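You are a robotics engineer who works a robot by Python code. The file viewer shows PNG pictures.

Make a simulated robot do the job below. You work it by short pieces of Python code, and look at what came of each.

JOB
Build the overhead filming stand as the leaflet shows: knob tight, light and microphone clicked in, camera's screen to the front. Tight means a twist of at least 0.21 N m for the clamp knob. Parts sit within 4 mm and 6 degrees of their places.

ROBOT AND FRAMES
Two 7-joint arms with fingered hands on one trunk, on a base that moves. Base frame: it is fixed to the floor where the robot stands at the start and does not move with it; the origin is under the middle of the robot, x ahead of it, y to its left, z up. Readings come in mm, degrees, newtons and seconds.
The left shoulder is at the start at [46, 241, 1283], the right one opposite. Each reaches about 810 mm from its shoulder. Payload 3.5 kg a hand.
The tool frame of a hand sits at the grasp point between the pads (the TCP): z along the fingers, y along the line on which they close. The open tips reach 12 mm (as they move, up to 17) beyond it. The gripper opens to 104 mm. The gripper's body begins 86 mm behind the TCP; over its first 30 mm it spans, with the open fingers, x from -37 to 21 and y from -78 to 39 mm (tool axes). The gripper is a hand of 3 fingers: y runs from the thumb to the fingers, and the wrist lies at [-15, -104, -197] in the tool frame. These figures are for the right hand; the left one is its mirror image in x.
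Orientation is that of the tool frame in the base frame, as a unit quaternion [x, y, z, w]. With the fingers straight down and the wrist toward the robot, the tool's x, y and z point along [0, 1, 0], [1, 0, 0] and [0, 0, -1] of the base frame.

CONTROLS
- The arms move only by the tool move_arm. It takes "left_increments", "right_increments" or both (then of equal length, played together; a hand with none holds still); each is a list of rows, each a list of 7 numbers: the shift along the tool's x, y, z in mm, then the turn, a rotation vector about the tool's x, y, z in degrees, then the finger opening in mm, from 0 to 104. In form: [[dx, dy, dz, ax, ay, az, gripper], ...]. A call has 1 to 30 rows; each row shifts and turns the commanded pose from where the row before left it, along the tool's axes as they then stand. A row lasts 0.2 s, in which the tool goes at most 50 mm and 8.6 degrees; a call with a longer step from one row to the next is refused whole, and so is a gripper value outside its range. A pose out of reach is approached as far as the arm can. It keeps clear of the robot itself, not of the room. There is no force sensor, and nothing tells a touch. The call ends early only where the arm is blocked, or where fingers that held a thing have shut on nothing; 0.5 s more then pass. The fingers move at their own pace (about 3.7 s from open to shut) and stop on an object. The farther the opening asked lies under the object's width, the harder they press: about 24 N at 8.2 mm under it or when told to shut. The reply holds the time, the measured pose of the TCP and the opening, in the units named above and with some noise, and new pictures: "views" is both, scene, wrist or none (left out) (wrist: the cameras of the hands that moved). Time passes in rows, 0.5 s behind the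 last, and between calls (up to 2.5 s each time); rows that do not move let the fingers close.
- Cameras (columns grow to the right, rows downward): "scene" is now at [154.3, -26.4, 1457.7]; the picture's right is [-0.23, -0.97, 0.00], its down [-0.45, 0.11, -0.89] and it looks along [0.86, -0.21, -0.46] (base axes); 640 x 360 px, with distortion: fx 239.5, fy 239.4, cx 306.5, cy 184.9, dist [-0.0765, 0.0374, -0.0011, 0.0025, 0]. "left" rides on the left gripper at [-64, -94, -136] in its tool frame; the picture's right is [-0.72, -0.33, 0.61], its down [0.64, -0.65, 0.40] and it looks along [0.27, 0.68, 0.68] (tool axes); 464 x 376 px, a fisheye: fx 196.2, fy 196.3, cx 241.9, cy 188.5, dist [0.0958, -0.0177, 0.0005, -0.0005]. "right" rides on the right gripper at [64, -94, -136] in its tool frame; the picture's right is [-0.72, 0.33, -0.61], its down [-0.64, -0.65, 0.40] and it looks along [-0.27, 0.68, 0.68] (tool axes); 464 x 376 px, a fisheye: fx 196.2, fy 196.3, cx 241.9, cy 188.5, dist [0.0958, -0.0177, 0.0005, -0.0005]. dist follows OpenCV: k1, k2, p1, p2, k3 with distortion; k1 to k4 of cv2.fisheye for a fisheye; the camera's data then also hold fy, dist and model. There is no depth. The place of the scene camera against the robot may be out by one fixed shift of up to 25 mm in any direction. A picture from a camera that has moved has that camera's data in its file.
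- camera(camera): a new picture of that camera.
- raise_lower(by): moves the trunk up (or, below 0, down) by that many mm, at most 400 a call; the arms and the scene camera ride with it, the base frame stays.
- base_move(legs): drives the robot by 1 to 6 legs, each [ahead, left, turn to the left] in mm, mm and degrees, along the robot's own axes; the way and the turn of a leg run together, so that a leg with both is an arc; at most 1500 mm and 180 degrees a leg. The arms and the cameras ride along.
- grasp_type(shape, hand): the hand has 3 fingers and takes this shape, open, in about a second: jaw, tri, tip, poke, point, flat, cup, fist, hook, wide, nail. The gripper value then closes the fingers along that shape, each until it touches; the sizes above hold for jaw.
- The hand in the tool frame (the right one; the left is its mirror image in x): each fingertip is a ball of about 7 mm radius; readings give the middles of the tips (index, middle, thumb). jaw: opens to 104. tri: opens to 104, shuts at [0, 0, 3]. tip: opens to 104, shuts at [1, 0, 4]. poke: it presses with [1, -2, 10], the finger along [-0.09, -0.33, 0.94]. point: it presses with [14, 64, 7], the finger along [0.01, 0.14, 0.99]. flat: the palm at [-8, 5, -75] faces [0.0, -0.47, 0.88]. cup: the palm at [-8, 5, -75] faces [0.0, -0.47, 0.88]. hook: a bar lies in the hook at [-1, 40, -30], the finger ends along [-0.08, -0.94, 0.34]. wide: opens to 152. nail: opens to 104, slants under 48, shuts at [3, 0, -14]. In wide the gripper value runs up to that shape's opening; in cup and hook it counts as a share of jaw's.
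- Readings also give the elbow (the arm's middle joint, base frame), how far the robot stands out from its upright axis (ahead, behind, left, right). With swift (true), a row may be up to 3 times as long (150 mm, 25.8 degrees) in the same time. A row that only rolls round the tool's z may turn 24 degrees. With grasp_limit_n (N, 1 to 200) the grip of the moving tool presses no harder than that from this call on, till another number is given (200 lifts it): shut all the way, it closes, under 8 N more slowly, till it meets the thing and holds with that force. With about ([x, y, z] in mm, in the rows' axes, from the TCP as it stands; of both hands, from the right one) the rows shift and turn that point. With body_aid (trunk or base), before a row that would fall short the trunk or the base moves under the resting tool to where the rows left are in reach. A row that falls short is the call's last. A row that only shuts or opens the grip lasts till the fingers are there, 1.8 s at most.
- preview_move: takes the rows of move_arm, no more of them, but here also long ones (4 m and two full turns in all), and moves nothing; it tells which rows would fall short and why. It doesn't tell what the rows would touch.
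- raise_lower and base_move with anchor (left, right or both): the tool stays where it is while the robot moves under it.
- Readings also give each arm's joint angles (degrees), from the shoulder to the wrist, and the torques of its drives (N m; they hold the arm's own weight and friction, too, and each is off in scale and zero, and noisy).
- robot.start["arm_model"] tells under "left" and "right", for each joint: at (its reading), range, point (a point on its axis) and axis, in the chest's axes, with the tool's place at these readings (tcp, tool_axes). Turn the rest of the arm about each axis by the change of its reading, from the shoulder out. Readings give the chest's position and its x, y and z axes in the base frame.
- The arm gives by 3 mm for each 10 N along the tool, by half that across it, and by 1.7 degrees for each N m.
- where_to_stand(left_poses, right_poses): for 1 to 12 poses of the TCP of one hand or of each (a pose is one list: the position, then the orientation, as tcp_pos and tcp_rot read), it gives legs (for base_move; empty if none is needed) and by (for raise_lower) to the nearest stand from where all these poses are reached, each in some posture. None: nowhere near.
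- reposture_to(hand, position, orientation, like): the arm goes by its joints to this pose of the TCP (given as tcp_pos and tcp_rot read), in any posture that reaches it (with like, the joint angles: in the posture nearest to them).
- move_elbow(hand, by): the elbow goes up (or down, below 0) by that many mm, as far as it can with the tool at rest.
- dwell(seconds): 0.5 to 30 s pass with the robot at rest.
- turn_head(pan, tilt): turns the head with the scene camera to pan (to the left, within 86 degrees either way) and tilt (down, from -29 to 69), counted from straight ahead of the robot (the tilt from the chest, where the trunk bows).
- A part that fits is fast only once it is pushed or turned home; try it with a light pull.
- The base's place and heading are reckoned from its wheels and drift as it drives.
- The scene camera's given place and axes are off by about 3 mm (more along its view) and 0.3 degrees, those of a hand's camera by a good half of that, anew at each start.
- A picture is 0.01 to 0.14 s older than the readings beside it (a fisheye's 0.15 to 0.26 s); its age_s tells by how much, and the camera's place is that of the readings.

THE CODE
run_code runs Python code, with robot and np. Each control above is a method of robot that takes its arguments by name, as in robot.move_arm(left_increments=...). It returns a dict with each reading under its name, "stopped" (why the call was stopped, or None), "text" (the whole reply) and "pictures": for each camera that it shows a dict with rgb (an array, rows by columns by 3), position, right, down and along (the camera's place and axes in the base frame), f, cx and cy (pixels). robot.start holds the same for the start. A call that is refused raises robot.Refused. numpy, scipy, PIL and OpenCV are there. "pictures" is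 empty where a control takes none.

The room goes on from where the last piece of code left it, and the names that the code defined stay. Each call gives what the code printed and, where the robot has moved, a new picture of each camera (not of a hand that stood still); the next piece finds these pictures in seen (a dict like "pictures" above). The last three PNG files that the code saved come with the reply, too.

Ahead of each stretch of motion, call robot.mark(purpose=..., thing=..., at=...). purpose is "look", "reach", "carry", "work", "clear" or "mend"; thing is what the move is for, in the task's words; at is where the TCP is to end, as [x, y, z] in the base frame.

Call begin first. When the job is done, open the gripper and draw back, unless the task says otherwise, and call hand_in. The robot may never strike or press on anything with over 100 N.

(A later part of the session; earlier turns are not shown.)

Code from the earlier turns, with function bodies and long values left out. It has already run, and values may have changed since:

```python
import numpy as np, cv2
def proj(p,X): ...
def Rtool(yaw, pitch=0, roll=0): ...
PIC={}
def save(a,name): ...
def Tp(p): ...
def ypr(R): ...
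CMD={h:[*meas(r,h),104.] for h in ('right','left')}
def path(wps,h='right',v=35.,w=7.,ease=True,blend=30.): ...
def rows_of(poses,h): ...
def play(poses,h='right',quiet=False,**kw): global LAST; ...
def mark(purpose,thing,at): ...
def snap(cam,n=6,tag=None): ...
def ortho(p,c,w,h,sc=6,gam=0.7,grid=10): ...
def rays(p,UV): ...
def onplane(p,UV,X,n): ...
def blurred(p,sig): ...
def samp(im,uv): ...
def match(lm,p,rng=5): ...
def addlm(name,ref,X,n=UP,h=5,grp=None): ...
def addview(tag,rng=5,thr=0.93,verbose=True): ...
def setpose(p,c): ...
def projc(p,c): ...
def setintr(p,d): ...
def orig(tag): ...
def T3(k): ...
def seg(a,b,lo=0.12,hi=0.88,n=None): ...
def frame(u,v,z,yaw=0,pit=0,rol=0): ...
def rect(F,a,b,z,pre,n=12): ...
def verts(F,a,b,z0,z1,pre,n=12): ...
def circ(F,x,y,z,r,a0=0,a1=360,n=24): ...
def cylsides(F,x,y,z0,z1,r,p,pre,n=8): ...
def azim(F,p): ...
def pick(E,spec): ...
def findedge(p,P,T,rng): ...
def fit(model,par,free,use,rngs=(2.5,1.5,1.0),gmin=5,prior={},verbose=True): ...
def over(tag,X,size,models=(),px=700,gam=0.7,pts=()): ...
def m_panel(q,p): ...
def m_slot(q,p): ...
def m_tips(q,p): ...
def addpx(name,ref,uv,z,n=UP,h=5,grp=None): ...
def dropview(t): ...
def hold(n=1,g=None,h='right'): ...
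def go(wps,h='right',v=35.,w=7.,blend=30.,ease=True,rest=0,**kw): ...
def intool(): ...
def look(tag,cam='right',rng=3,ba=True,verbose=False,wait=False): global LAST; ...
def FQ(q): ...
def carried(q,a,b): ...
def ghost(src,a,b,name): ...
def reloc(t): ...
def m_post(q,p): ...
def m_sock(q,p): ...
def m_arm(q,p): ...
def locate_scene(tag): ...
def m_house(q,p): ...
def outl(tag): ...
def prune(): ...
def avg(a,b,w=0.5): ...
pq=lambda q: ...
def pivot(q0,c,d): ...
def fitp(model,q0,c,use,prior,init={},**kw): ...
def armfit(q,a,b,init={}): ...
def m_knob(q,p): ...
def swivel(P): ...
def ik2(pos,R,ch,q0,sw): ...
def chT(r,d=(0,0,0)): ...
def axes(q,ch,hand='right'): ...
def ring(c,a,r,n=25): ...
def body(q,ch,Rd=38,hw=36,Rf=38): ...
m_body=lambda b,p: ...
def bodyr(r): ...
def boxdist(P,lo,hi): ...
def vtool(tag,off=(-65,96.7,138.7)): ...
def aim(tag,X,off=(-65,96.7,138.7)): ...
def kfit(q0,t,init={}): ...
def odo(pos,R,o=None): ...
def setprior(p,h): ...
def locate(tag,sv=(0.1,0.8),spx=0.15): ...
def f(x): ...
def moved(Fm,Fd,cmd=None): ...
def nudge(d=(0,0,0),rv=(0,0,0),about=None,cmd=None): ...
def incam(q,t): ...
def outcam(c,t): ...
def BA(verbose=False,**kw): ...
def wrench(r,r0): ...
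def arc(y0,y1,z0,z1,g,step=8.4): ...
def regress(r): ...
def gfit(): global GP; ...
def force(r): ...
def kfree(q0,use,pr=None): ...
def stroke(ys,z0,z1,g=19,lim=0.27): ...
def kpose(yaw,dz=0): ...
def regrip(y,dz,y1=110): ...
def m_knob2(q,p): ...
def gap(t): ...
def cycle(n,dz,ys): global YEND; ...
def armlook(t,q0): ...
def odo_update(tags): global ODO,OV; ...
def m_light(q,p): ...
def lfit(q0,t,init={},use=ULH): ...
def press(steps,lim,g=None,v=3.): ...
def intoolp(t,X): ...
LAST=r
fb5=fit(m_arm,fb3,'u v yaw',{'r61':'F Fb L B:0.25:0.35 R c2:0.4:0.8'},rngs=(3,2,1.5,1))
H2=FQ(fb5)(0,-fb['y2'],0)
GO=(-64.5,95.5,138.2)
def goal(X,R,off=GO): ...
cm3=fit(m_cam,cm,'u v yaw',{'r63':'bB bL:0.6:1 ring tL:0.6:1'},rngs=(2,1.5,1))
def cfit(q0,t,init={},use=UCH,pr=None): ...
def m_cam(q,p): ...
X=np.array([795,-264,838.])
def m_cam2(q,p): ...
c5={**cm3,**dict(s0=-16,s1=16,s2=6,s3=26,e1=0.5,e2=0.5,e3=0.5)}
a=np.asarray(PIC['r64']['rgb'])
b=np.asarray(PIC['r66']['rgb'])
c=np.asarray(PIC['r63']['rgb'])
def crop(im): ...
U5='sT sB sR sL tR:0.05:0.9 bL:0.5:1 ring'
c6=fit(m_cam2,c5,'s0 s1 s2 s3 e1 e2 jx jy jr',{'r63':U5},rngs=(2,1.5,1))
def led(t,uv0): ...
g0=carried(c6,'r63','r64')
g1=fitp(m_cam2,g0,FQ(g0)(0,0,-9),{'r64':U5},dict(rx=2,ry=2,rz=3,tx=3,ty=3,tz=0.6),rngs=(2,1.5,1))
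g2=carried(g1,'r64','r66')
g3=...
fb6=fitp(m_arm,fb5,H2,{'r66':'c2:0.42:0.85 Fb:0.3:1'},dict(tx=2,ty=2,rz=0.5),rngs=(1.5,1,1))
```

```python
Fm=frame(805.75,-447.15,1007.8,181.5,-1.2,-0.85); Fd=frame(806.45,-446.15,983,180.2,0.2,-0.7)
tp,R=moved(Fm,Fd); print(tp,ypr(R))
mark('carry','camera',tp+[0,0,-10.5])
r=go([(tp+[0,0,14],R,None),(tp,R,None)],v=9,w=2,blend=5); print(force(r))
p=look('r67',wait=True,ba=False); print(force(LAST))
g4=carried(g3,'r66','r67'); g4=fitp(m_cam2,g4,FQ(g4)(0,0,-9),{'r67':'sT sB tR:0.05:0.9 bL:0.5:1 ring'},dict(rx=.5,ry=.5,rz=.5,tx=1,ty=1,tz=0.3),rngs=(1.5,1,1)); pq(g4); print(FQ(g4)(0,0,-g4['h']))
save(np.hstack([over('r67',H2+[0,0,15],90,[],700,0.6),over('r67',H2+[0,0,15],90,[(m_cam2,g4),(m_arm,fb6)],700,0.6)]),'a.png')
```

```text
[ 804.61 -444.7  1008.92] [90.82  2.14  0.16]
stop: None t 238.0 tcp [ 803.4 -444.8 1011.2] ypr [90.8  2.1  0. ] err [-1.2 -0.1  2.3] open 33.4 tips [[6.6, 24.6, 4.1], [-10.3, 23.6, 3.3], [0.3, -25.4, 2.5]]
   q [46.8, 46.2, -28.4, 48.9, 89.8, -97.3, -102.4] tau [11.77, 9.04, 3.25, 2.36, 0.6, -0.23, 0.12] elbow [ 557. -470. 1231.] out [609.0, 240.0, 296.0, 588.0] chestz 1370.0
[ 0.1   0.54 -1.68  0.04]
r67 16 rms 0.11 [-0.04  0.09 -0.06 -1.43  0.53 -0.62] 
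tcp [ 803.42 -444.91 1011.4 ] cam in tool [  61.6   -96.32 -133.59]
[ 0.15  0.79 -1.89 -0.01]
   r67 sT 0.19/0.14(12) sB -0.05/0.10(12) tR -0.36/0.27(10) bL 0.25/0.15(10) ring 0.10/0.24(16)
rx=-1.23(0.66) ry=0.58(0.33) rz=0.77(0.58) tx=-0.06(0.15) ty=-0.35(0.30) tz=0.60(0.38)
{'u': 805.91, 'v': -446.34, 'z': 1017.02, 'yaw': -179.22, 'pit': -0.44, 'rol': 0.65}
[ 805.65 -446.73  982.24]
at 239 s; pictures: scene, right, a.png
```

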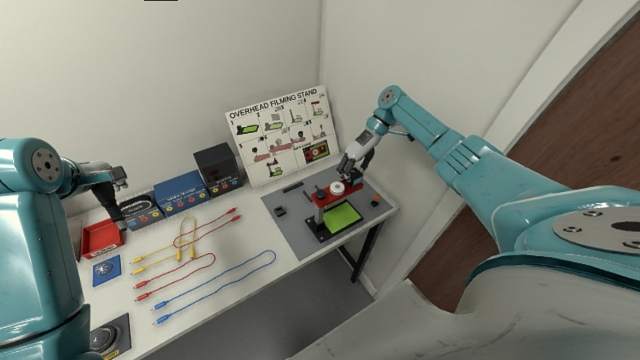

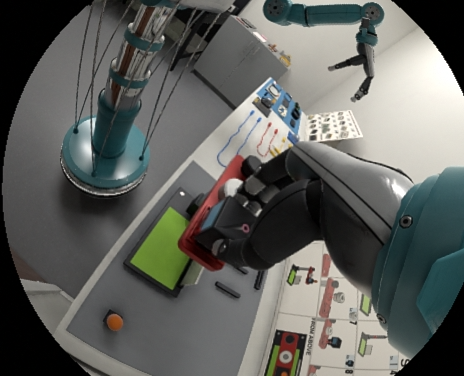

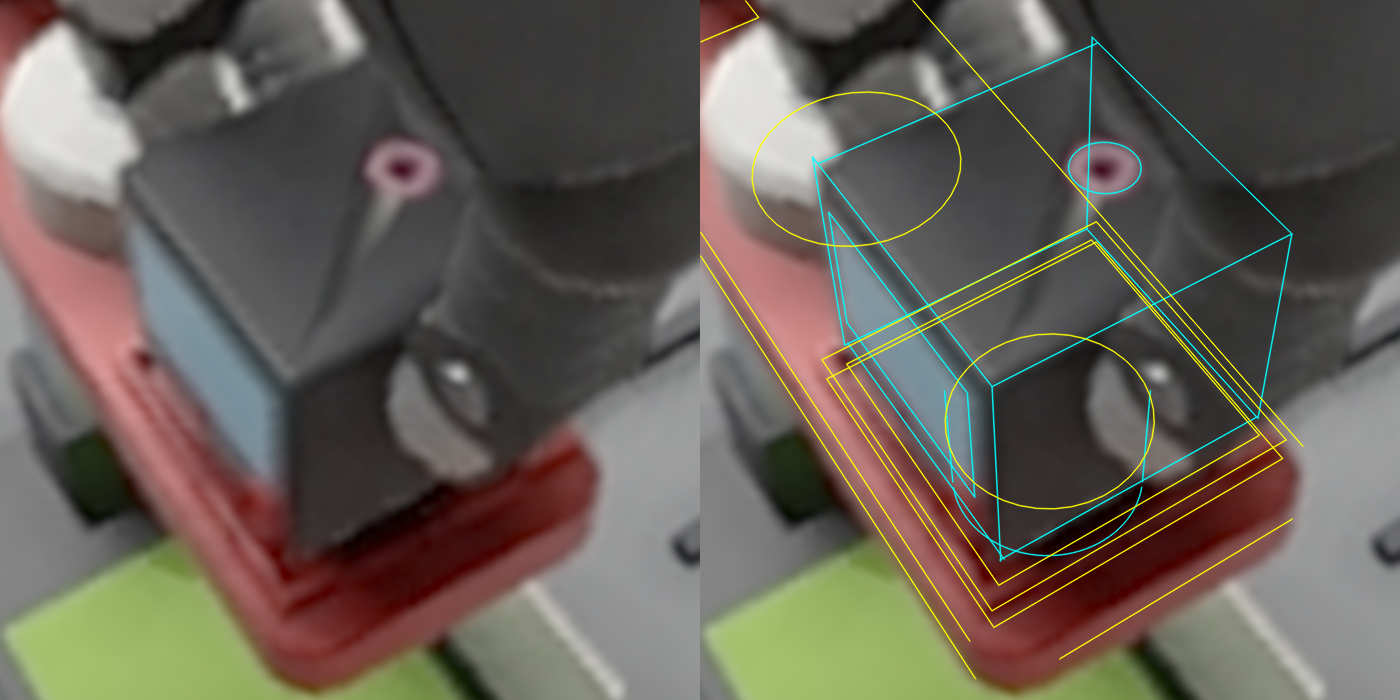

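```python
g4c=carried(g3,'r66','r67'); print(FQ(g4c)(0,0,-g4c['h']))
mark('carry','camera',CMD['right'][0]+[0.6,0.1,-11])
r=press([(0.6,0.1,-5),-2.5,-2,-1.5,-1.5],4.0,v=4)
p=look('r68',wait=True,ba=False); print(force(LAST))
g5=carried(g3,'r66','r68'); print(FQ(g5)(0,0,-g5['h']))
save(np.hstack([over('r68',H2+[0,0,15],90,[],700,0.6),over('r68',H2+[0,0,15],90,[(m_cam2,g5),(m_arm,fb6)],700,0.6)]),'a.png')
```

```text
[ 805.97 -445.83  981.64]
cmd z 1003.9 tcp [ 804.39 -446.16 1004.5 ] F [-0.11  1.15 -1.16  0.06] open 33.7 chest 1370.0 None
cmd z 1001.4 tcp [ 805.36 -445.42 1003.6 ] F [-0.41  0.96 -0.46 -0.07] open 33.7 chest 1369.9 None
cmd z 999.4 tcp [ 804.72 -445.43 1002.6 ] F [-0.73  0.55  0.77 -0.08] open 33.7 chest 1370.0 None
cmd z 997.9 tcp [ 804.72 -445.43 1002.2 ] F [-0.91  0.15  3.01 -0.09] open 33.5 chest 1370.1 None
cmd z 996.4 tcp [ 804.01 -444.68 1001.4 ] F [-1.03 -0.1   4.77 -0.13] open 33.5 chest 1370.1 None
r68 15 rms 0.11 [-0.01  0.04 -0.01 -0.45  0.99 -0.91] 
tcp [ 804.01 -444.68 1001.4 ] cam in tool [  60.91  -97.4  -134.69]
[-0.77 -0.18  4.05 -0.06]
[ 807.1  -446.67  972.61]
at 242 s; pictures: scene, right, a.png
```

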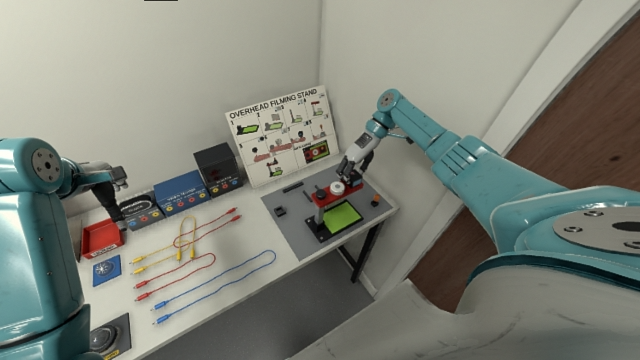

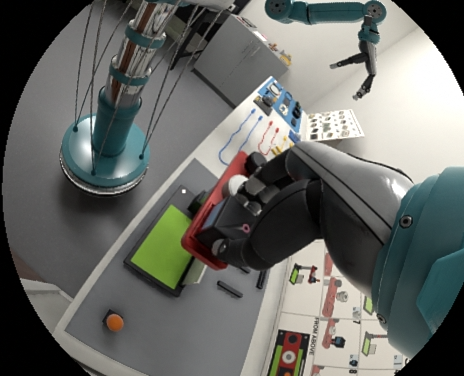

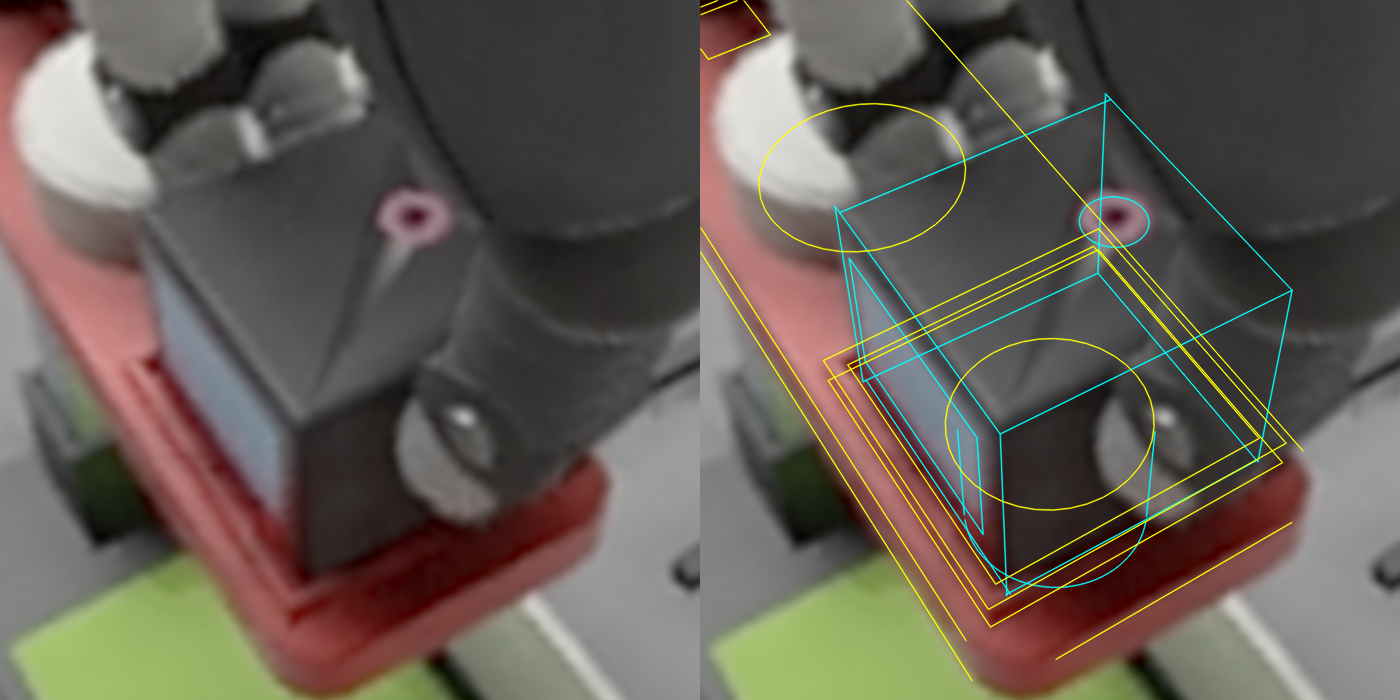

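```python
Xm=np.array([782,-558,838.])
tags=['r8','r9','r13','r18','r22','r50','r51','r52','r53','r54','r66','r68']
ims=[over(t,Xm,110,[],350,0.6) for t in tags]
for t in tags: print(t,PIC[t]['position'],np.linalg.norm(PIC[t]['position']-Xm).round(),proj(PIC[t],Xm)[0])
save(np.vstack([np.hstack(ims[:4]),np.hstack(ims[4:8]),np.hstack(ims[8:])]),'a.png')
print([t for t in PIC if t[0]!='r'])
```

```text
r8 [ 747.7  -363.56  998.58] 255.0 [283.24 344.82]
r9 [ 748.44 -362.91  985.47] 247.0 [292.92 345.87]
r13 [ 704.32 -260.72 1123.82] 420.0 [269.77 324.78]
r18 [ 750.88 -308.48 1130.42] 386.0 [233.59 338.47]
r22 [ 728.28 -334.88 1135.01] 375.0 [236.01 325.79]
r50 [ 762.28 -498.29 1135.09] 304.0 [137.65 311.38]
r51 [ 761.72 -498.56 1059.47] 230.0 [151.66 317.37]
r52 [ 761.05 -500.41  985.12] 159.0 [177.19 326.27]
r53 [ 762.82 -501.41  962.  ] 138.0 [188.02 332.29]
r54 [ 761.09 -503.11 1003.91] 176.0 [166.05 320.86]
r66 [ 749.05 -549.82 1168.68] 332.0 [113.44 310.5 ]
r68 [ 744.29 -547.72 1132.37] 297.0 [113.41 311.68]
['s1', 'l1', 'l0', 's0', 'l2', 'l3', 'lg', 'l4', 's2', 'l5', 's3', 's4', 'l6', 'l7']
at 242 s; pictures: a.png
```

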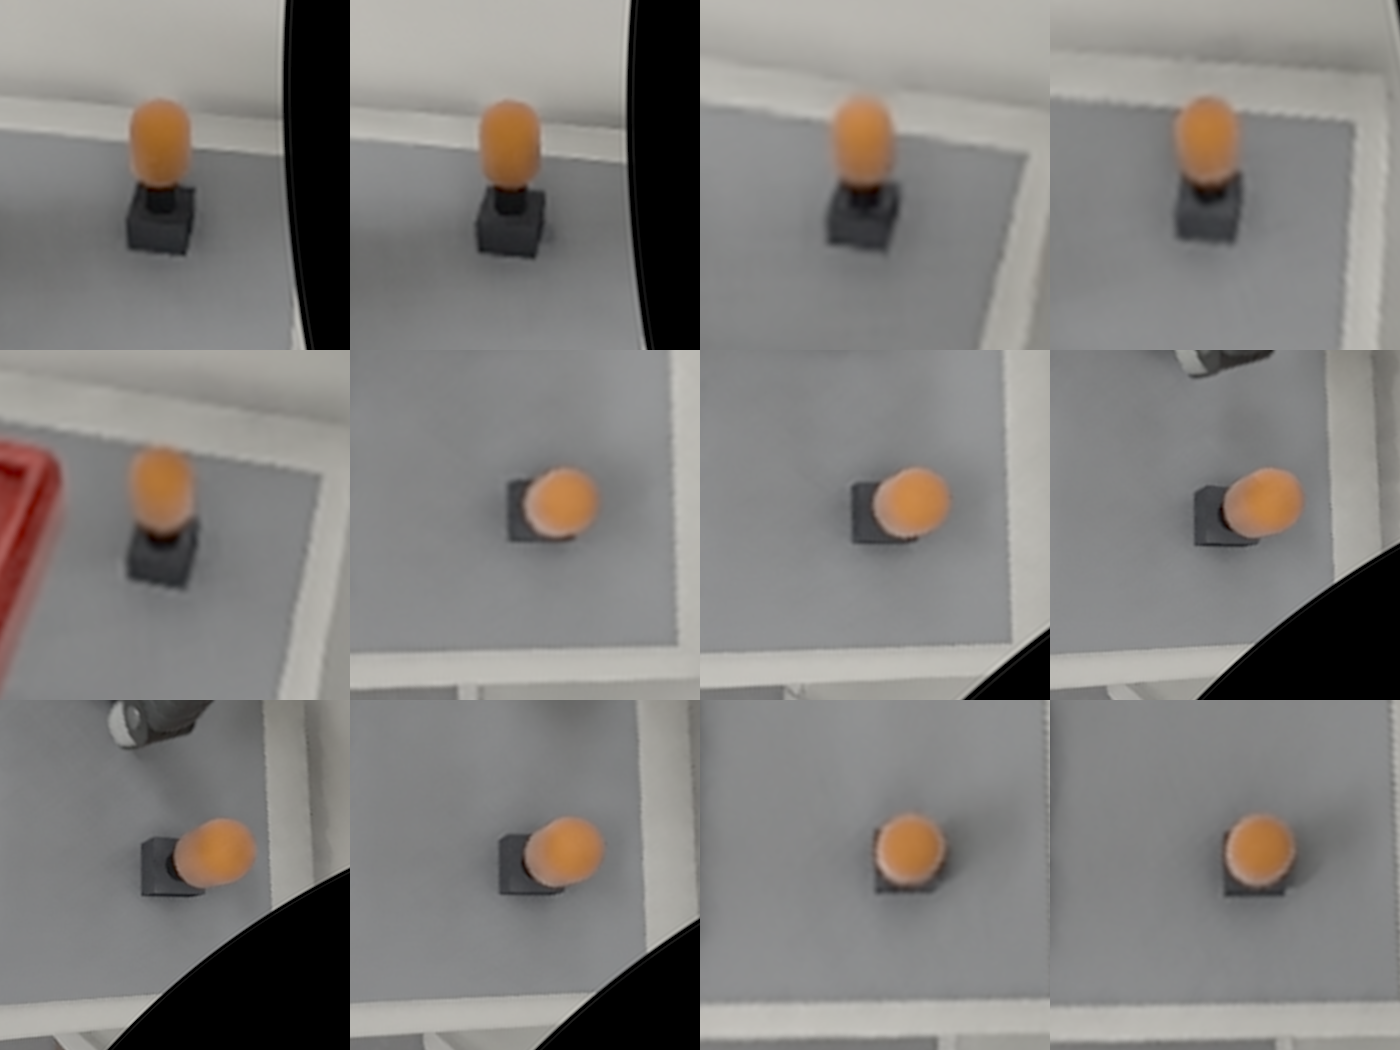

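```python
def fillet(F,r,rho,z0,p,top,n=24):
    c=F.R.T@(p['position']-F.o); az=np.arctan2(c[1],c[0]); D=np.hypot(c[0],c[1]); half=np.arccos(min(r/D,1))
    th=np.linspace(az+half,az+2*np.pi-half,n) if top else np.linspace(az-half,az+half,n)
    P=[]
    for t in th:
        er=np.array([np.cos(t),np.sin(t),0]); k=(r-rho)*er+[0,0,z0]; A=(c-k)@er; B=(c-k)[2]; b=np.arctan2(B,A); d=np.arccos(rho/np.hypot(A,B)); ph=b-d
        P.append(F(*(k+rho*(np.cos(ph)*er+np.array([0,0,np.sin(ph)])))))
    P=np.array(P); T=np.gradient(P,axis=0); T/=np.linalg.norm(T,axis=1)[:,None]; return P,T,P
def m_mic(q,p):
    F=FQ(q); az=azim(F,p)
    return {'top':fillet(F,q['r'],q['rt'],-q['rt'],p,True),'bot':fillet(F,q['r'],q['rb'],-q['h']+q['rb'],p,False),**cylsides(F,0,0,-q['rt'],-q['h']+q['rb'],q['r'],p,'h',6),
      **cylsides(F,0,0,-q['h'],-q['hn'],q['rn'],p,'n',10),'nb':circ(F,0,0,-q['hn'],q['rn'],az-80,az+80,10),**cylsides(F,0,0,-q['hn'],-q['H'],q['rp'],p,'p',8),'pb':circ(F,0,0,-q['H'],q['rp'],az-60,az+60,4)}
def m_hold(q,p):
    F=FQ(q); return {**rect(F,q['a'],q['a'],0,'t',8),**verts(F,q['a'],q['a'],0,801-q['z'],'v',6),**rect(F,q['a'],q['a'],801-q['z'],'b',8)}
mc=dict(u=782,v=-559,z=868,yaw=0,pit=0,rol=0,r=9.5,rt=6,rb=5,h=30,hn=50,rn=4.5,H=64,rp=1.75)
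hd=dict(u=782,v=-559,z=817,yaw=0,pit=0,rol=0,a=20)
print(m_mic(mc,PIC['r8']).keys())
mc=fit(m_mic,mc,'u v z r h',{t:'top bot' for t in ['r8','r9','r18','r52','r53','r54','r66','r68']},rngs=(4,3,2))
tags=['r8','r9','r18','r52','r53','r68']
ims=[over(t,Xm,80,[(m_mic,mc),(m_hold,hd)],460,0.5) for t in tags]
save(np.vstack([np.hstack(ims[:3]),np.hstack(ims[3:])]),'a.png')
```

```text
dict_keys(['top', 'bot', 'hL', 'hR', 'nL', 'nR', 'nb', 'pL', 'pR', 'pb'])
   r8 top -0.08/0.72(19) bot 0.12/0.73(19)
   r9 top 0.14/0.77(19) bot -0.27/0.56(17)
   r18 top -0.76/0.68(22) bot 0.49/0.77(22)
   r52 top 0.28/1.18(11) bot -0.79/0.73(12)
   r53 top 0.17/1.24(8) bot -0.35/0.78(9)
   r54 top 0.64/0.81(11) bot -0.44/0.79(11)
   r66 top 0.61/0.91(13) bot 0.24/0.83(24)
   r68 top 0.30/1.04(15) bot -0.18/0.54(23)
u=785.58(0.07) v=-562.06(0.16) z=859.42(0.21) r=10.37(0.07) h=24.76(0.26)
at 242 s; pictures: a.png
```

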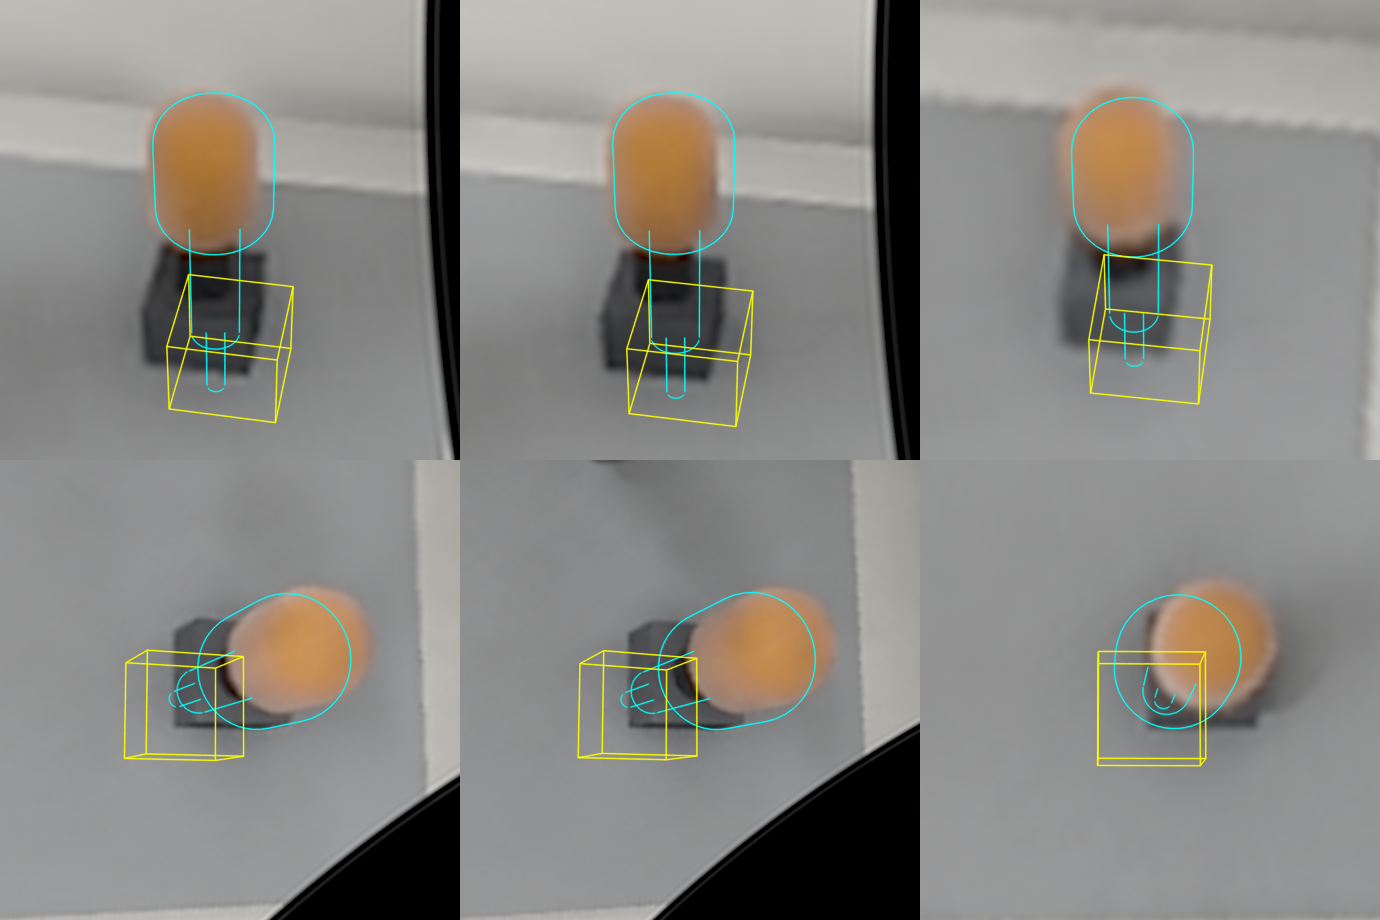

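```python
mc.update(u=788,v=-568,z=856,r=10,h=26,hn=39,H=53)
TG=['r8','r9','r18','r52','r53','r54','r66','r68']
mc=fit(m_mic,mc,'u v z r h',{t:'top bot' for t in TG},rngs=(2.5,2))
mc=fit(m_mic,mc,'u v z r h rt rb',{t:'top bot hL hR' for t in TG},rngs=(1.5,1.2))
hd.update(u=mc['u'],v=mc['v'])
hd=fit(m_hold,hd,'u v a yaw z',{'r8':'bL tF tB vBL','r9':'bL tF tB vBL','r52':'bL bF','r53':'bL bF','r54':'bL bF','r68':'bF'},rngs=(2,1.5,1))
ims=[over(t,[788,-568,828],70,[(m_mic,mc),(m_hold,hd)],460,0.5) for t in tags]
save(np.vstack([np.hstack(ims[:3]),np.hstack(ims[3:])]),'a.png')
save(np.hstack([over(t,[788,-568,822],45,[],600,0.4) for t in ['r8','r9']]),'b.png')
```

```text
r8 top 0.20/0.21(24) bot -0.01/0.47(24)
   r9 top 0.18/0.22(24) bot -0.11/0.33(24)
   r18 top 0.12/0.26(24) bot 0.09/0.30(24)
   r52 top 0.05/0.39(24) bot -0.08/0.20(24)
   r53 top -0.51/0.48(24) bot 0.42/0.44(24)
   r54 top -0.16/0.27(24) bot 0.10/0.21(24)
   r66 top -0.20/0.38(24) bot -0.01/0.27(24)
   r68 top -0.03/0.53(24) bot -0.17/0.31(24)
u=789.06(0.04) v=-569.01(0.06) z=854.83(0.11) r=9.77(0.04) h=25.63(0.17)
   r8 top 0.23/0.25(24) bot 0.08/0.34(24) hL 0.38/0.33(6) hR -0.03/0.09(6)
   r9 top 0.22/0.29(24) bot -0.08/0.33(24) hL -0.03/0.24(6) hR -0.03/0.09(6)
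   r18 top 0.13/0.29(24) bot -0.00/0.30(24) hL -0.13/0.13(6) hR -0.41/0.08(6)
   r52 top 0.07/0.39(24) bot -0.20/0.16(24) hL -0.01/0.10(6) hR 0.11/0.07(6)
   r53 top -0.39/0.55(22) bot 0.25/0.38(24) hL 0.70/0.25(6) hR 0.15/0.14(6)
   r54 top -0.20/0.33(24) bot 0.04/0.15(24) hL 0.04/0.15(6) hR -0.11/0.06(6)
   r66 top -0.23/0.25(24) bot 0.12/0.16(24) hL -0.19/0.00(6) hR -0.12/0.05(6)
   r68 top -0.05/0.38(24) bot -0.07/0.16(24) hL -0.37/0.04(6) hR 0.08/0.05(6)
u=788.84(0.04) v=-568.56(0.07) z=854.55(0.32) r=9.88(0.03) h=29.05(0.54) rt=5.07(0.58) rb=11.90(0.73)
   r8 bL 0.08/0.13(8) tF -0.34/0.36(5) tB 0.02/0.03(8) vBL 0.09/0.00(6)
   r9 bL 0.03/0.16(8) tF -0.19/0.52(7) tB 0.09/0.06(8) vBL 0.07/0.16(6)
   r52 bL 0.18/0.07(8) bF -0.04/0.03(8)
   r53 bL -0.35/0.08(8) bF -0.06/0.06(8)
   r54 bL 0.08/0.04(8) bF 0.12/0.05(8)
   r68 bF 0.27/0.05(8)
u=789.17(0.07) v=-569.95(0.10) a=20.66(0.14) yaw=0.71(0.42) z=814.80(0.59)
at 242 s; pictures: a.png, b.png
```

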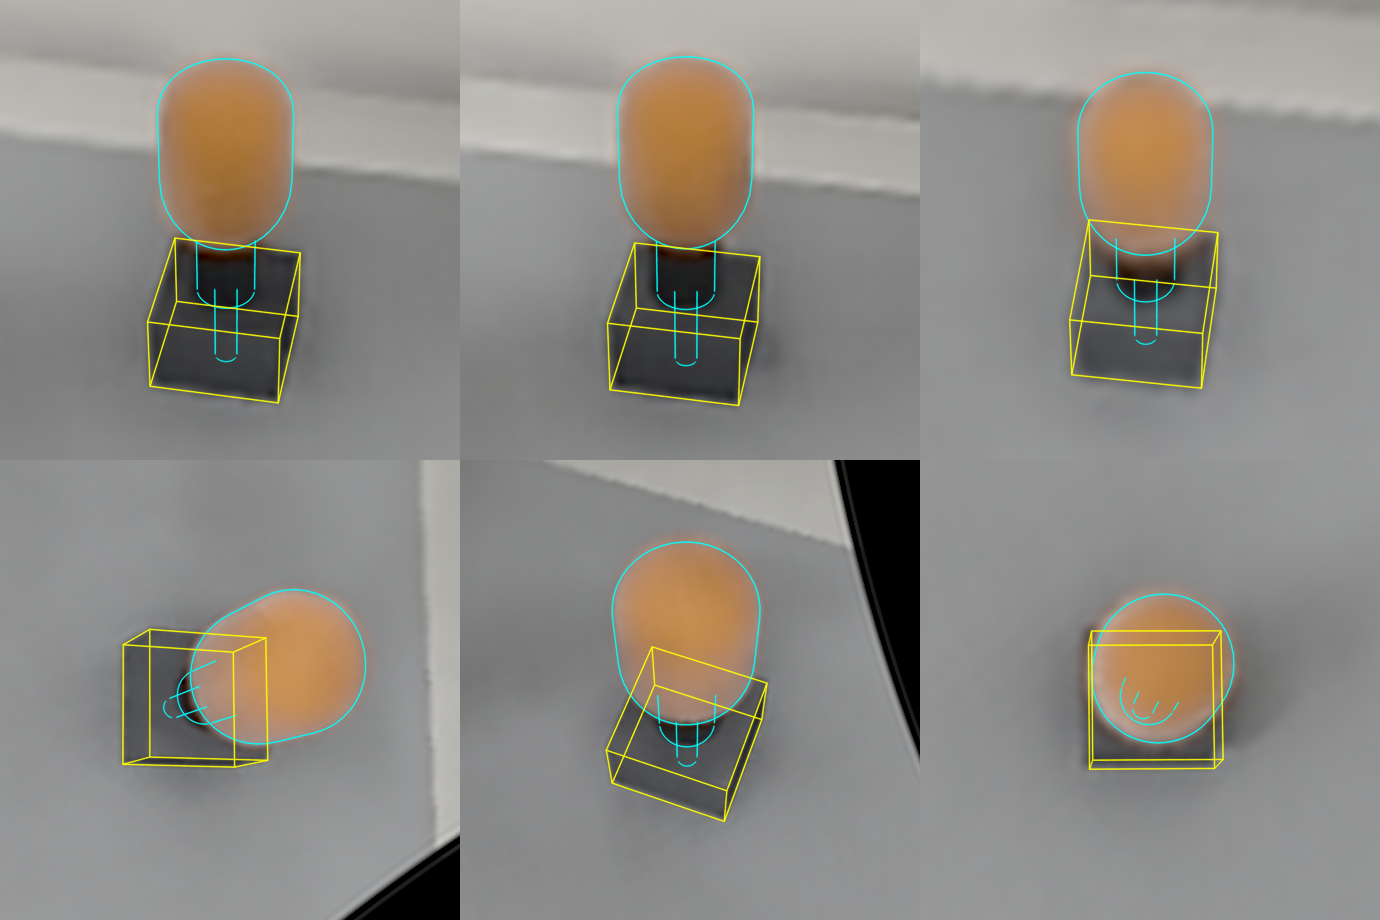

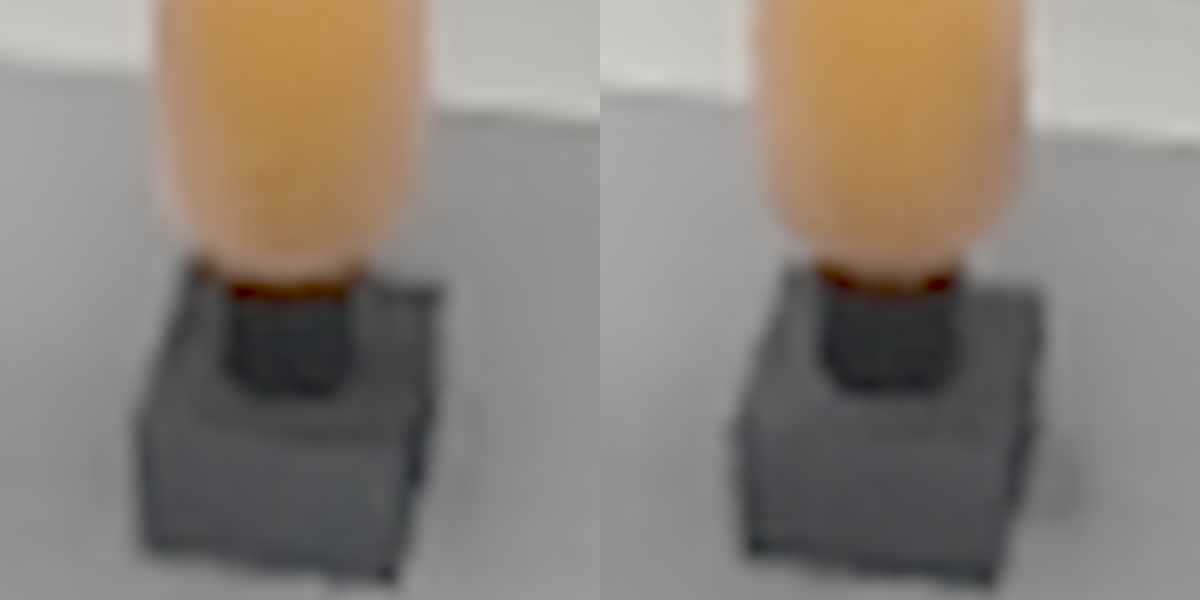

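```python
c0=CMD['right']; 
Rm=Rtool(-8,2,0)
W=[(c0[0]+[1.2,0,38],c0[1],52),(np.array([797,-470,1045.]),Rtool(45,2,0),52),(np.array([789,-535,1030.]),Rtool(0,2,0),50),(np.array([788,-566,960.]),Rm,48),(np.array([788,-566,878.]),Rm,46)]
P=path(W,'right',35.,7.,True,25.)
print(len(P))
pr=robot.preview_move(right_increments=rows_of(P[:30],'right')); print(pr['text'])
```

```text
20
every row is in reach
right fingertips at the last pose, as now bent (base frame): [[944.0, -297.0, 876.0], [947.0, -313.0, 876.0], [896.0, -310.0, 875.0]]
at 242 s; pictures: scene
```

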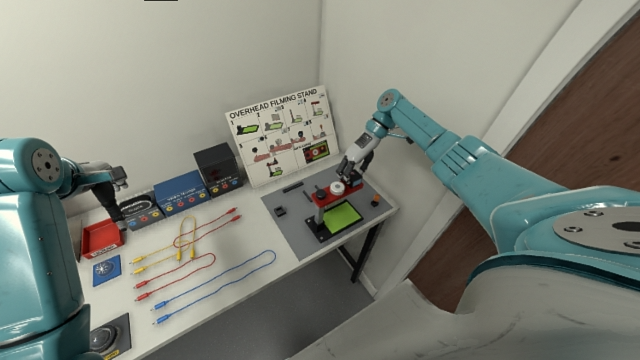

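```python
c0=CMD['right']; up=c0[0]+[1.3,-1,42]
mark('clear','camera',up)
tp=c0[0]+[1.3,0,3.3]
r=play([(c0[0]+[0.7,0,1.5],c0[1],27),(tp,c0[1],27),(tp,c0[1],50)]); print(force(r))
r=go([(up,c0[1],50)],v=14)
p=look('r69',wait=True,ba=False); print(force(LAST))
g6=dict(g5); g6.update(z=1008.2,pit=0,rol=-0.8,yaw=180.5)
g6=fit(m_cam2,g6,'u v yaw',{'r69':'sT sB tR:0.05:0.9 ring'},rngs=(2,1.5,1)); pq(g6)
fb7=fitp(m_arm,fb6,H2,{'r69':'Fb:0.1:1'},dict(tx=2,rz=0.5),rngs=(2,1,1)); pq(fb7); print(FQ(fb7)(0,-fb7['y2'],0))
save(np.hstack([over('r69',H2+[0,0,15],100,[],700,0.6),over('r69',H2+[0,0,15],100,[(m_cam2,g6),(m_arm,fb7)],700,0.6)]),'a.png')
```

```text
stop: None t 243.2 tcp [ 805.3 -445.9 1000.7] ypr [90.7  2.1  0.1] err [-1.2 -1.3  1. ] open 48.8 tips [[5.2, 32.1, 3.9], [-11.2, 32.2, 3.2], [-0.4, -33.0, 2.8]]
   q [47.4, 45.0, -28.8, 46.0, 88.9, -96.7, -104.4] tau [12.29, 7.95, 2.99, 2.1, 0.54, -0.26, 0.05] elbow [ 561. -466. 1232.] out [609.0, 240.0, 296.0, 589.0] chestz 1370.1
[-0.01  0.44 -0.96 -0.03]
stop: None t 244.4 tcp [ 805.8 -446.9 1039.4] ypr [90.7  2.1  0. ] err [-0.7 -1.3  1. ] open 48.9 tips [[5.2, 32.1, 3.9], [-11.2, 32.2, 3.2], [-0.4, -33.0, 2.8]]
   q [48.2, 47.7, -27.3, 52.3, 90.3, -100.0, -99.0] tau [12.41, 8.77, 3.24, 2.05, 0.56, -0.27, 0.06] elbow [ 554. -478. 1239.] out [609.0, 240.0, 296.0, 588.0] chestz 1370.1
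r69 17 rms 0.16 [-0.03  0.05 -0.08 -1.    0.41 -0.7 ] 
tcp [ 805.89 -447.05 1039.3 ] cam in tool [  61.77  -95.74 -134.86]
[ 0.03  0.18 -0.35 -0.03]
   r69 sT 0.12/0.10(12) sB -0.06/0.08(12) tR -0.02/0.08(9) ring 0.06/0.14(16)
u=807.03(0.07) v=-445.75(0.12) yaw=180.10(0.55)
{'u': 807.03, 'v': -445.75, 'z': 1008.2, 'yaw': 180.1, 'pit': 0.0, 'rol': -0.8}
   r69 Fb -0.00/0.13(22)
tx=-0.16(0.13) rz=-0.10(0.12)
{'u': 805.93, 'v': -332.27, 'z': 974.09, 'yaw': 0.13, 'pit': -1.96, 'rol': 0.8}
[ 806.23 -446.07  972.51]
at 245 s; pictures: scene, right, a.png
```

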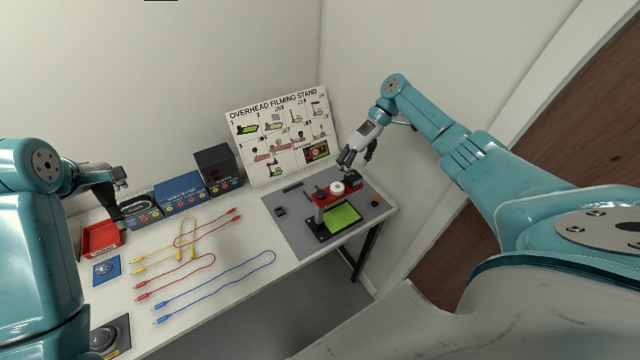

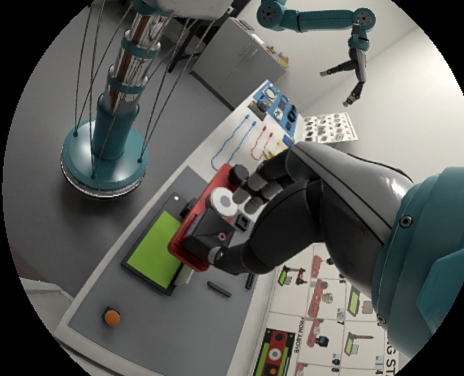

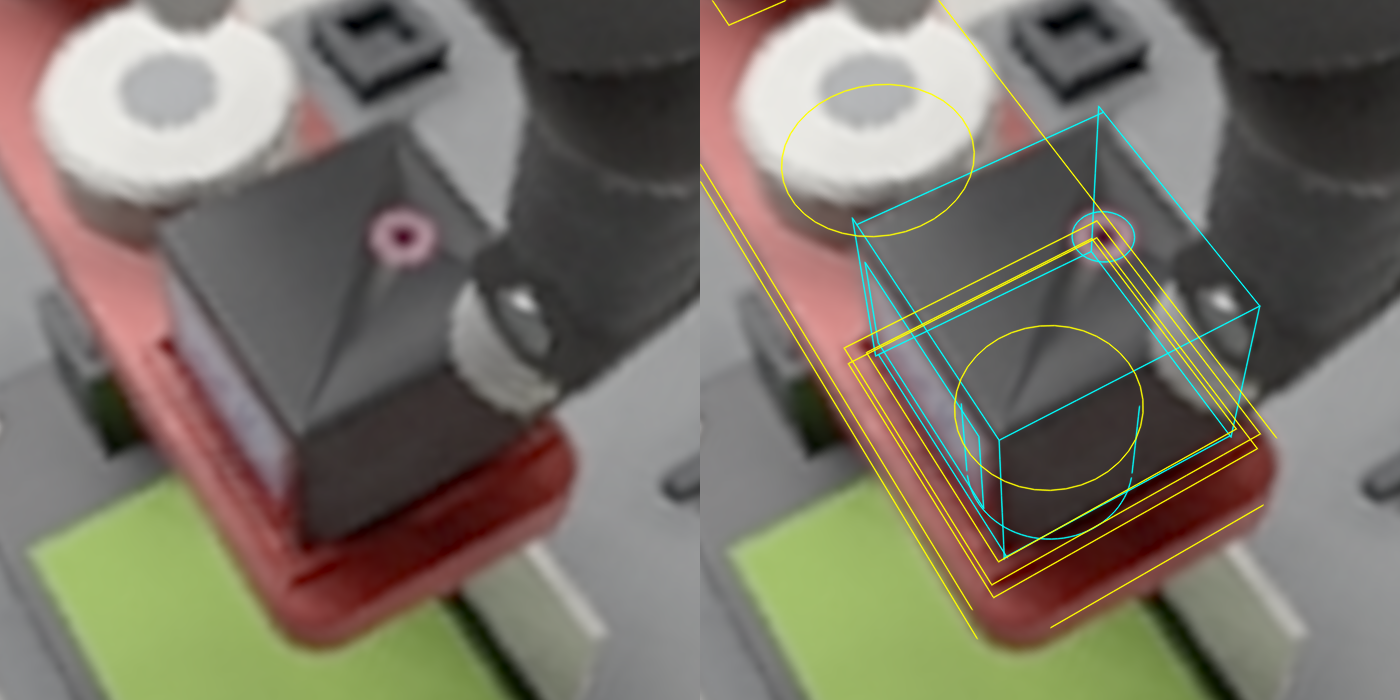

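```python
Rm=Rtool(-8,2,0)
Gm=np.array([788.9,-569.0,841.5]); tg=goal(Gm,Rm); print(tg,GO)
mark('reach','microphone',tg)
W=[(np.array([797,-470,1046.]),Rtool(45,2,0),50),(np.array([789,-535,1030.]),Rtool(0,2,0),50),(np.r_[tg[:2],960.],Rm,46),(tg+[0,0,32],Rm,46)]
r=go(W,v=35,w=7.5,blend=25)
p=look('r70',wait=True,ba=False)
mc1=fit(m_mic,mc,'u v',{'r70':'top bot hL hR'},rngs=(2,1.5,1))
print(vtool('r70',GO)[0],ypr(vtool('r70',GO)[1]))
save(np.hstack([over('r70',Gm,110,[],700,0.6),over('r70',Gm,110,[(m_mic,mc1),(m_hold,hd)],700,0.6)]),'a.png')
```

```text
[ 787.72 -564.77  844.47] (-64.5, 95.5, 138.2)
stop: None t 249.0 tcp [ 788.3 -566.1  877.9] ypr [-7.9  2.2 -0.1] err [ 0.6 -1.4  1.4] open 46.4 tips [[6.2, 29.5, 3.8], [-11.0, 30.7, 4.4], [0.3, -31.5, 3.0]]
   q [7.0, 52.5, -15.0, 67.2, 59.8, -30.7, -4.6] tau [6.24, 13.63, 4.0, 2.13, 0.14, 0.6, 0.12] elbow [ 429. -493. 1181.] out [609.0, 240.0, 296.0, 590.0] chestz 1368.9
r70 10 rms 0.08 [-0.02 -0.02 -0.01 -0.71 -0.49 -0.99] ['gBL', 'gBR', 'gFL', 'matBL', 'matBR', 'lg0', 'lg1', 'lg2', 'lg3', 'lg4']
tcp [ 788.34 -566.26  877.7 ] cam in tool [  62.16  -94.72 -135.23]
   r70 top -0.02/0.44(23) bot -0.03/0.20(23) hL -0.09/0.05(6) hR 0.18/0.44(6)
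u=787.92(0.09) v=-567.89(0.08)
[ 789.13 -568.15  874.6 ] [-7.67  2.21 -0.11]
at 249 s; pictures: scene, right, a.png
```

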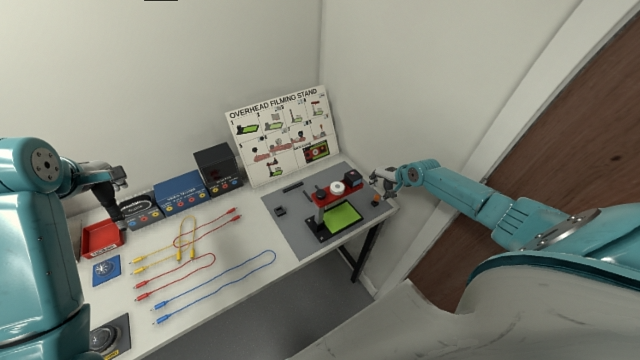

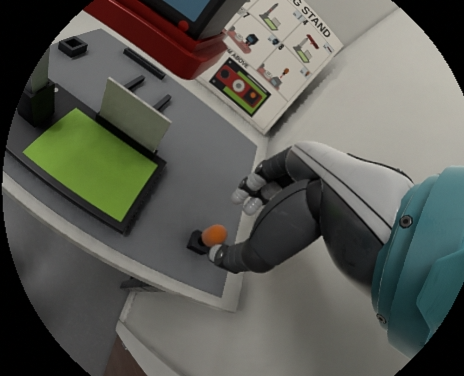

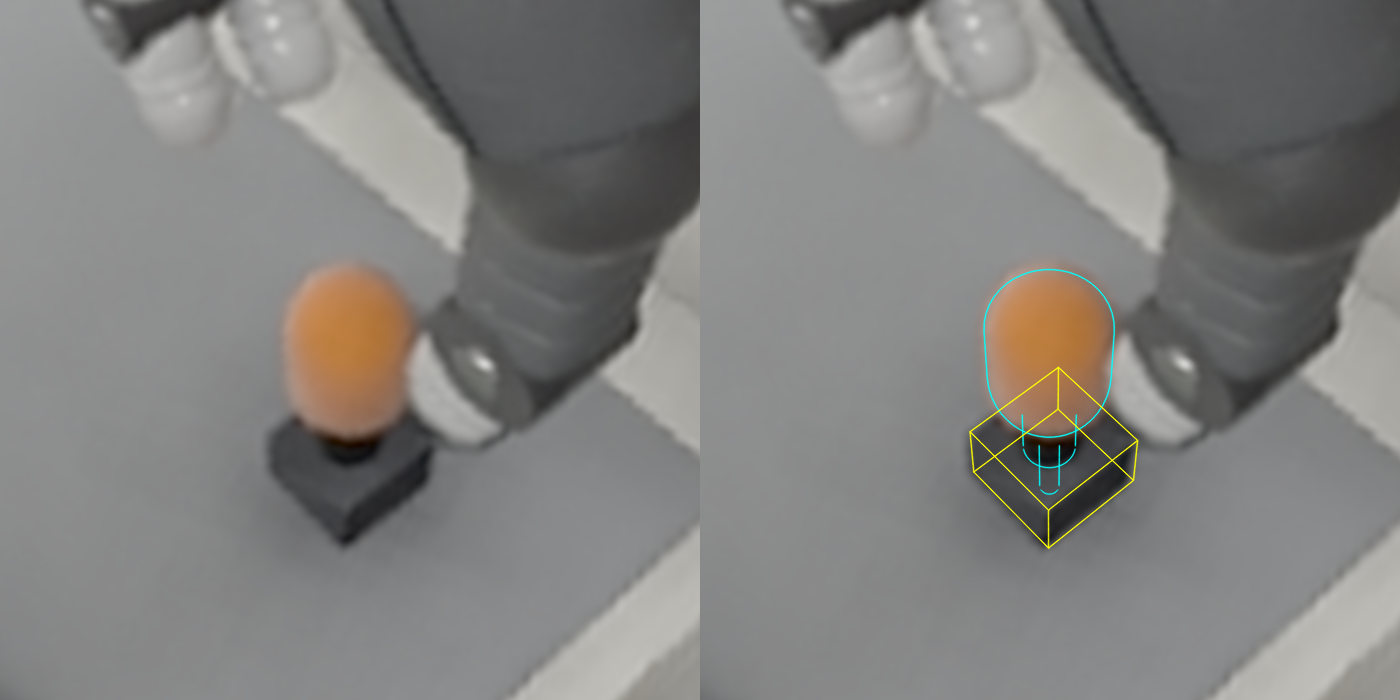

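```python
U={t:'top bot hL hR' for t in ['r8','r9','r52','r54','r68','r70']}
U['r8']+=' nb nL:0.45:1 nR:0.45:1'; U['r9']+=' nb nL:0.45:1 nR:0.45:1'; U['r70']='top:0:0.9 bot:0:0.8 hL nb'
mc.update(rb=8,h=27.5,hn=38.5)
mc2=fit(m_mic,mc,'u v z r h rt rb hn rn',U,rngs=(1.5,1.2))
mc3=fit(m_mic,mc2,'u v z r h rt rb hn rn pit rol',U,rngs=(1.5,1.2))
hd2=fit(m_hold,hd,'u v a yaw z',{'r8':'bL tB vBL vFR','r9':'bL tB vBL vFR','r52':'bL bF','r54':'bL bF','r70':'bL bF vBL vFR tB:0:0.2'},rngs=(1.5,1))
save(np.hstack([over('r70',Gm-[0,0,10],60,[],700,0.5),over('r70',Gm-[0,0,10],60,[(m_mic,mc2),(m_hold,hd2)],700,0.5)]),'a.png')
```

```text
r8 top 0.14/0.22(24) bot 0.05/0.32(23) hL 0.53/0.36(6) hR -0.10/0.29(6) nb -0.03/0.09(10) nL 0.37/0.08(6) nR -0.45/0.07(6)
   r9 top 0.13/0.23(24) bot 0.07/0.22(24) hL 0.10/0.32(6) hR 0.01/0.09(6) nb 0.14/0.19(10) nL -0.17/0.07(6) nR -0.05/0.19(6)
   r52 top -0.10/0.39(24) bot 0.02/0.18(24) hL 0.00/0.08(6) hR 0.12/0.07(6)
   r54 top -0.26/0.29(23) bot 0.22/0.19(24) hL 0.12/0.13(6) hR -0.07/0.09(6)
   r68 top -0.07/0.38(24) bot -0.02/0.19(24) hL -0.39/0.00(6) hR -0.01/0.04(6)
   r70 top 0.18/0.52(22) bot -0.53/0.18(20) hL -0.16/0.05(6) nb -0.07/0.17(10)
u=788.92(0.04) v=-568.69(0.08) z=855.21(0.34) r=9.91(0.03) h=28.37(0.57) rt=6.74(0.62) rb=9.20(0.80) hn=39.51(0.45) rn=5.48(0.12)
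   r8 top 0.14/0.22(24) bot 0.06/0.33(23) hL 0.54/0.36(6) hR -0.06/0.22(6) nb -0.04/0.08(10) nL 0.34/0.08(6) nR -0.51/0.07(6)
   r9 top 0.14/0.24(24) bot 0.02/0.30(24) hL 0.09/0.29(6) hR 0.02/0.09(6) nb 0.14/0.19(10) nL -0.21/0.08(6) nR -0.10/0.19(6)
   r52 top -0.10/0.38(24) bot 0.03/0.18(24) hL 0.00/0.08(6) hR 0.14/0.09(6)
   r54 top -0.26/0.26(23) bot 0.22/0.19(24) hL 0.10/0.12(6) hR -0.08/0.07(6)
   r68 top -0.05/0.40(24) bot -0.02/0.20(24) hL -0.41/0.00(6) hR -0.01/0.00(6)
   r70 top 0.20/0.52(22) bot -0.51/0.17(20) hL -0.17/0.05(6) nb -0.05/0.13(10)
u=788.98(0.08) v=-568.71(0.16) z=855.18(0.35) r=9.91(0.03) h=28.26(0.61) rt=6.69(0.66) rb=9.01(0.84) hn=39.50(0.45) rn=5.48(0.12) pit=0.18(0.27) rol=-0.01(0.54)
   r8 bL -0.08/0.11(8) tB 0.01/0.06(8) vBL 0.09/0.04(6) vFR 0.11/0.09(6)
   r9 bL -0.13/0.17(8) tB 0.05/0.07(8) vBL 0.05/0.19(6) vFR 0.33/0.15(6)
   r52 bL -0.13/0.07(8) bF -0.07/0.05(8)
   r54 bL -0.21/0.04(8) bF 0.10/0.05(8)
   r70 bL 0.49/0.03(8) bF 0.03/0.06(8) vBL -0.54/0.07(6) vFR -0.25/0.13(6) tB -0.15/0.05(2)
u=789.14(0.07) v=-569.63(0.10) a=20.56(0.13) yaw=0.56(0.43) z=815.19(0.49)
at 249 s; pictures: a.png
```

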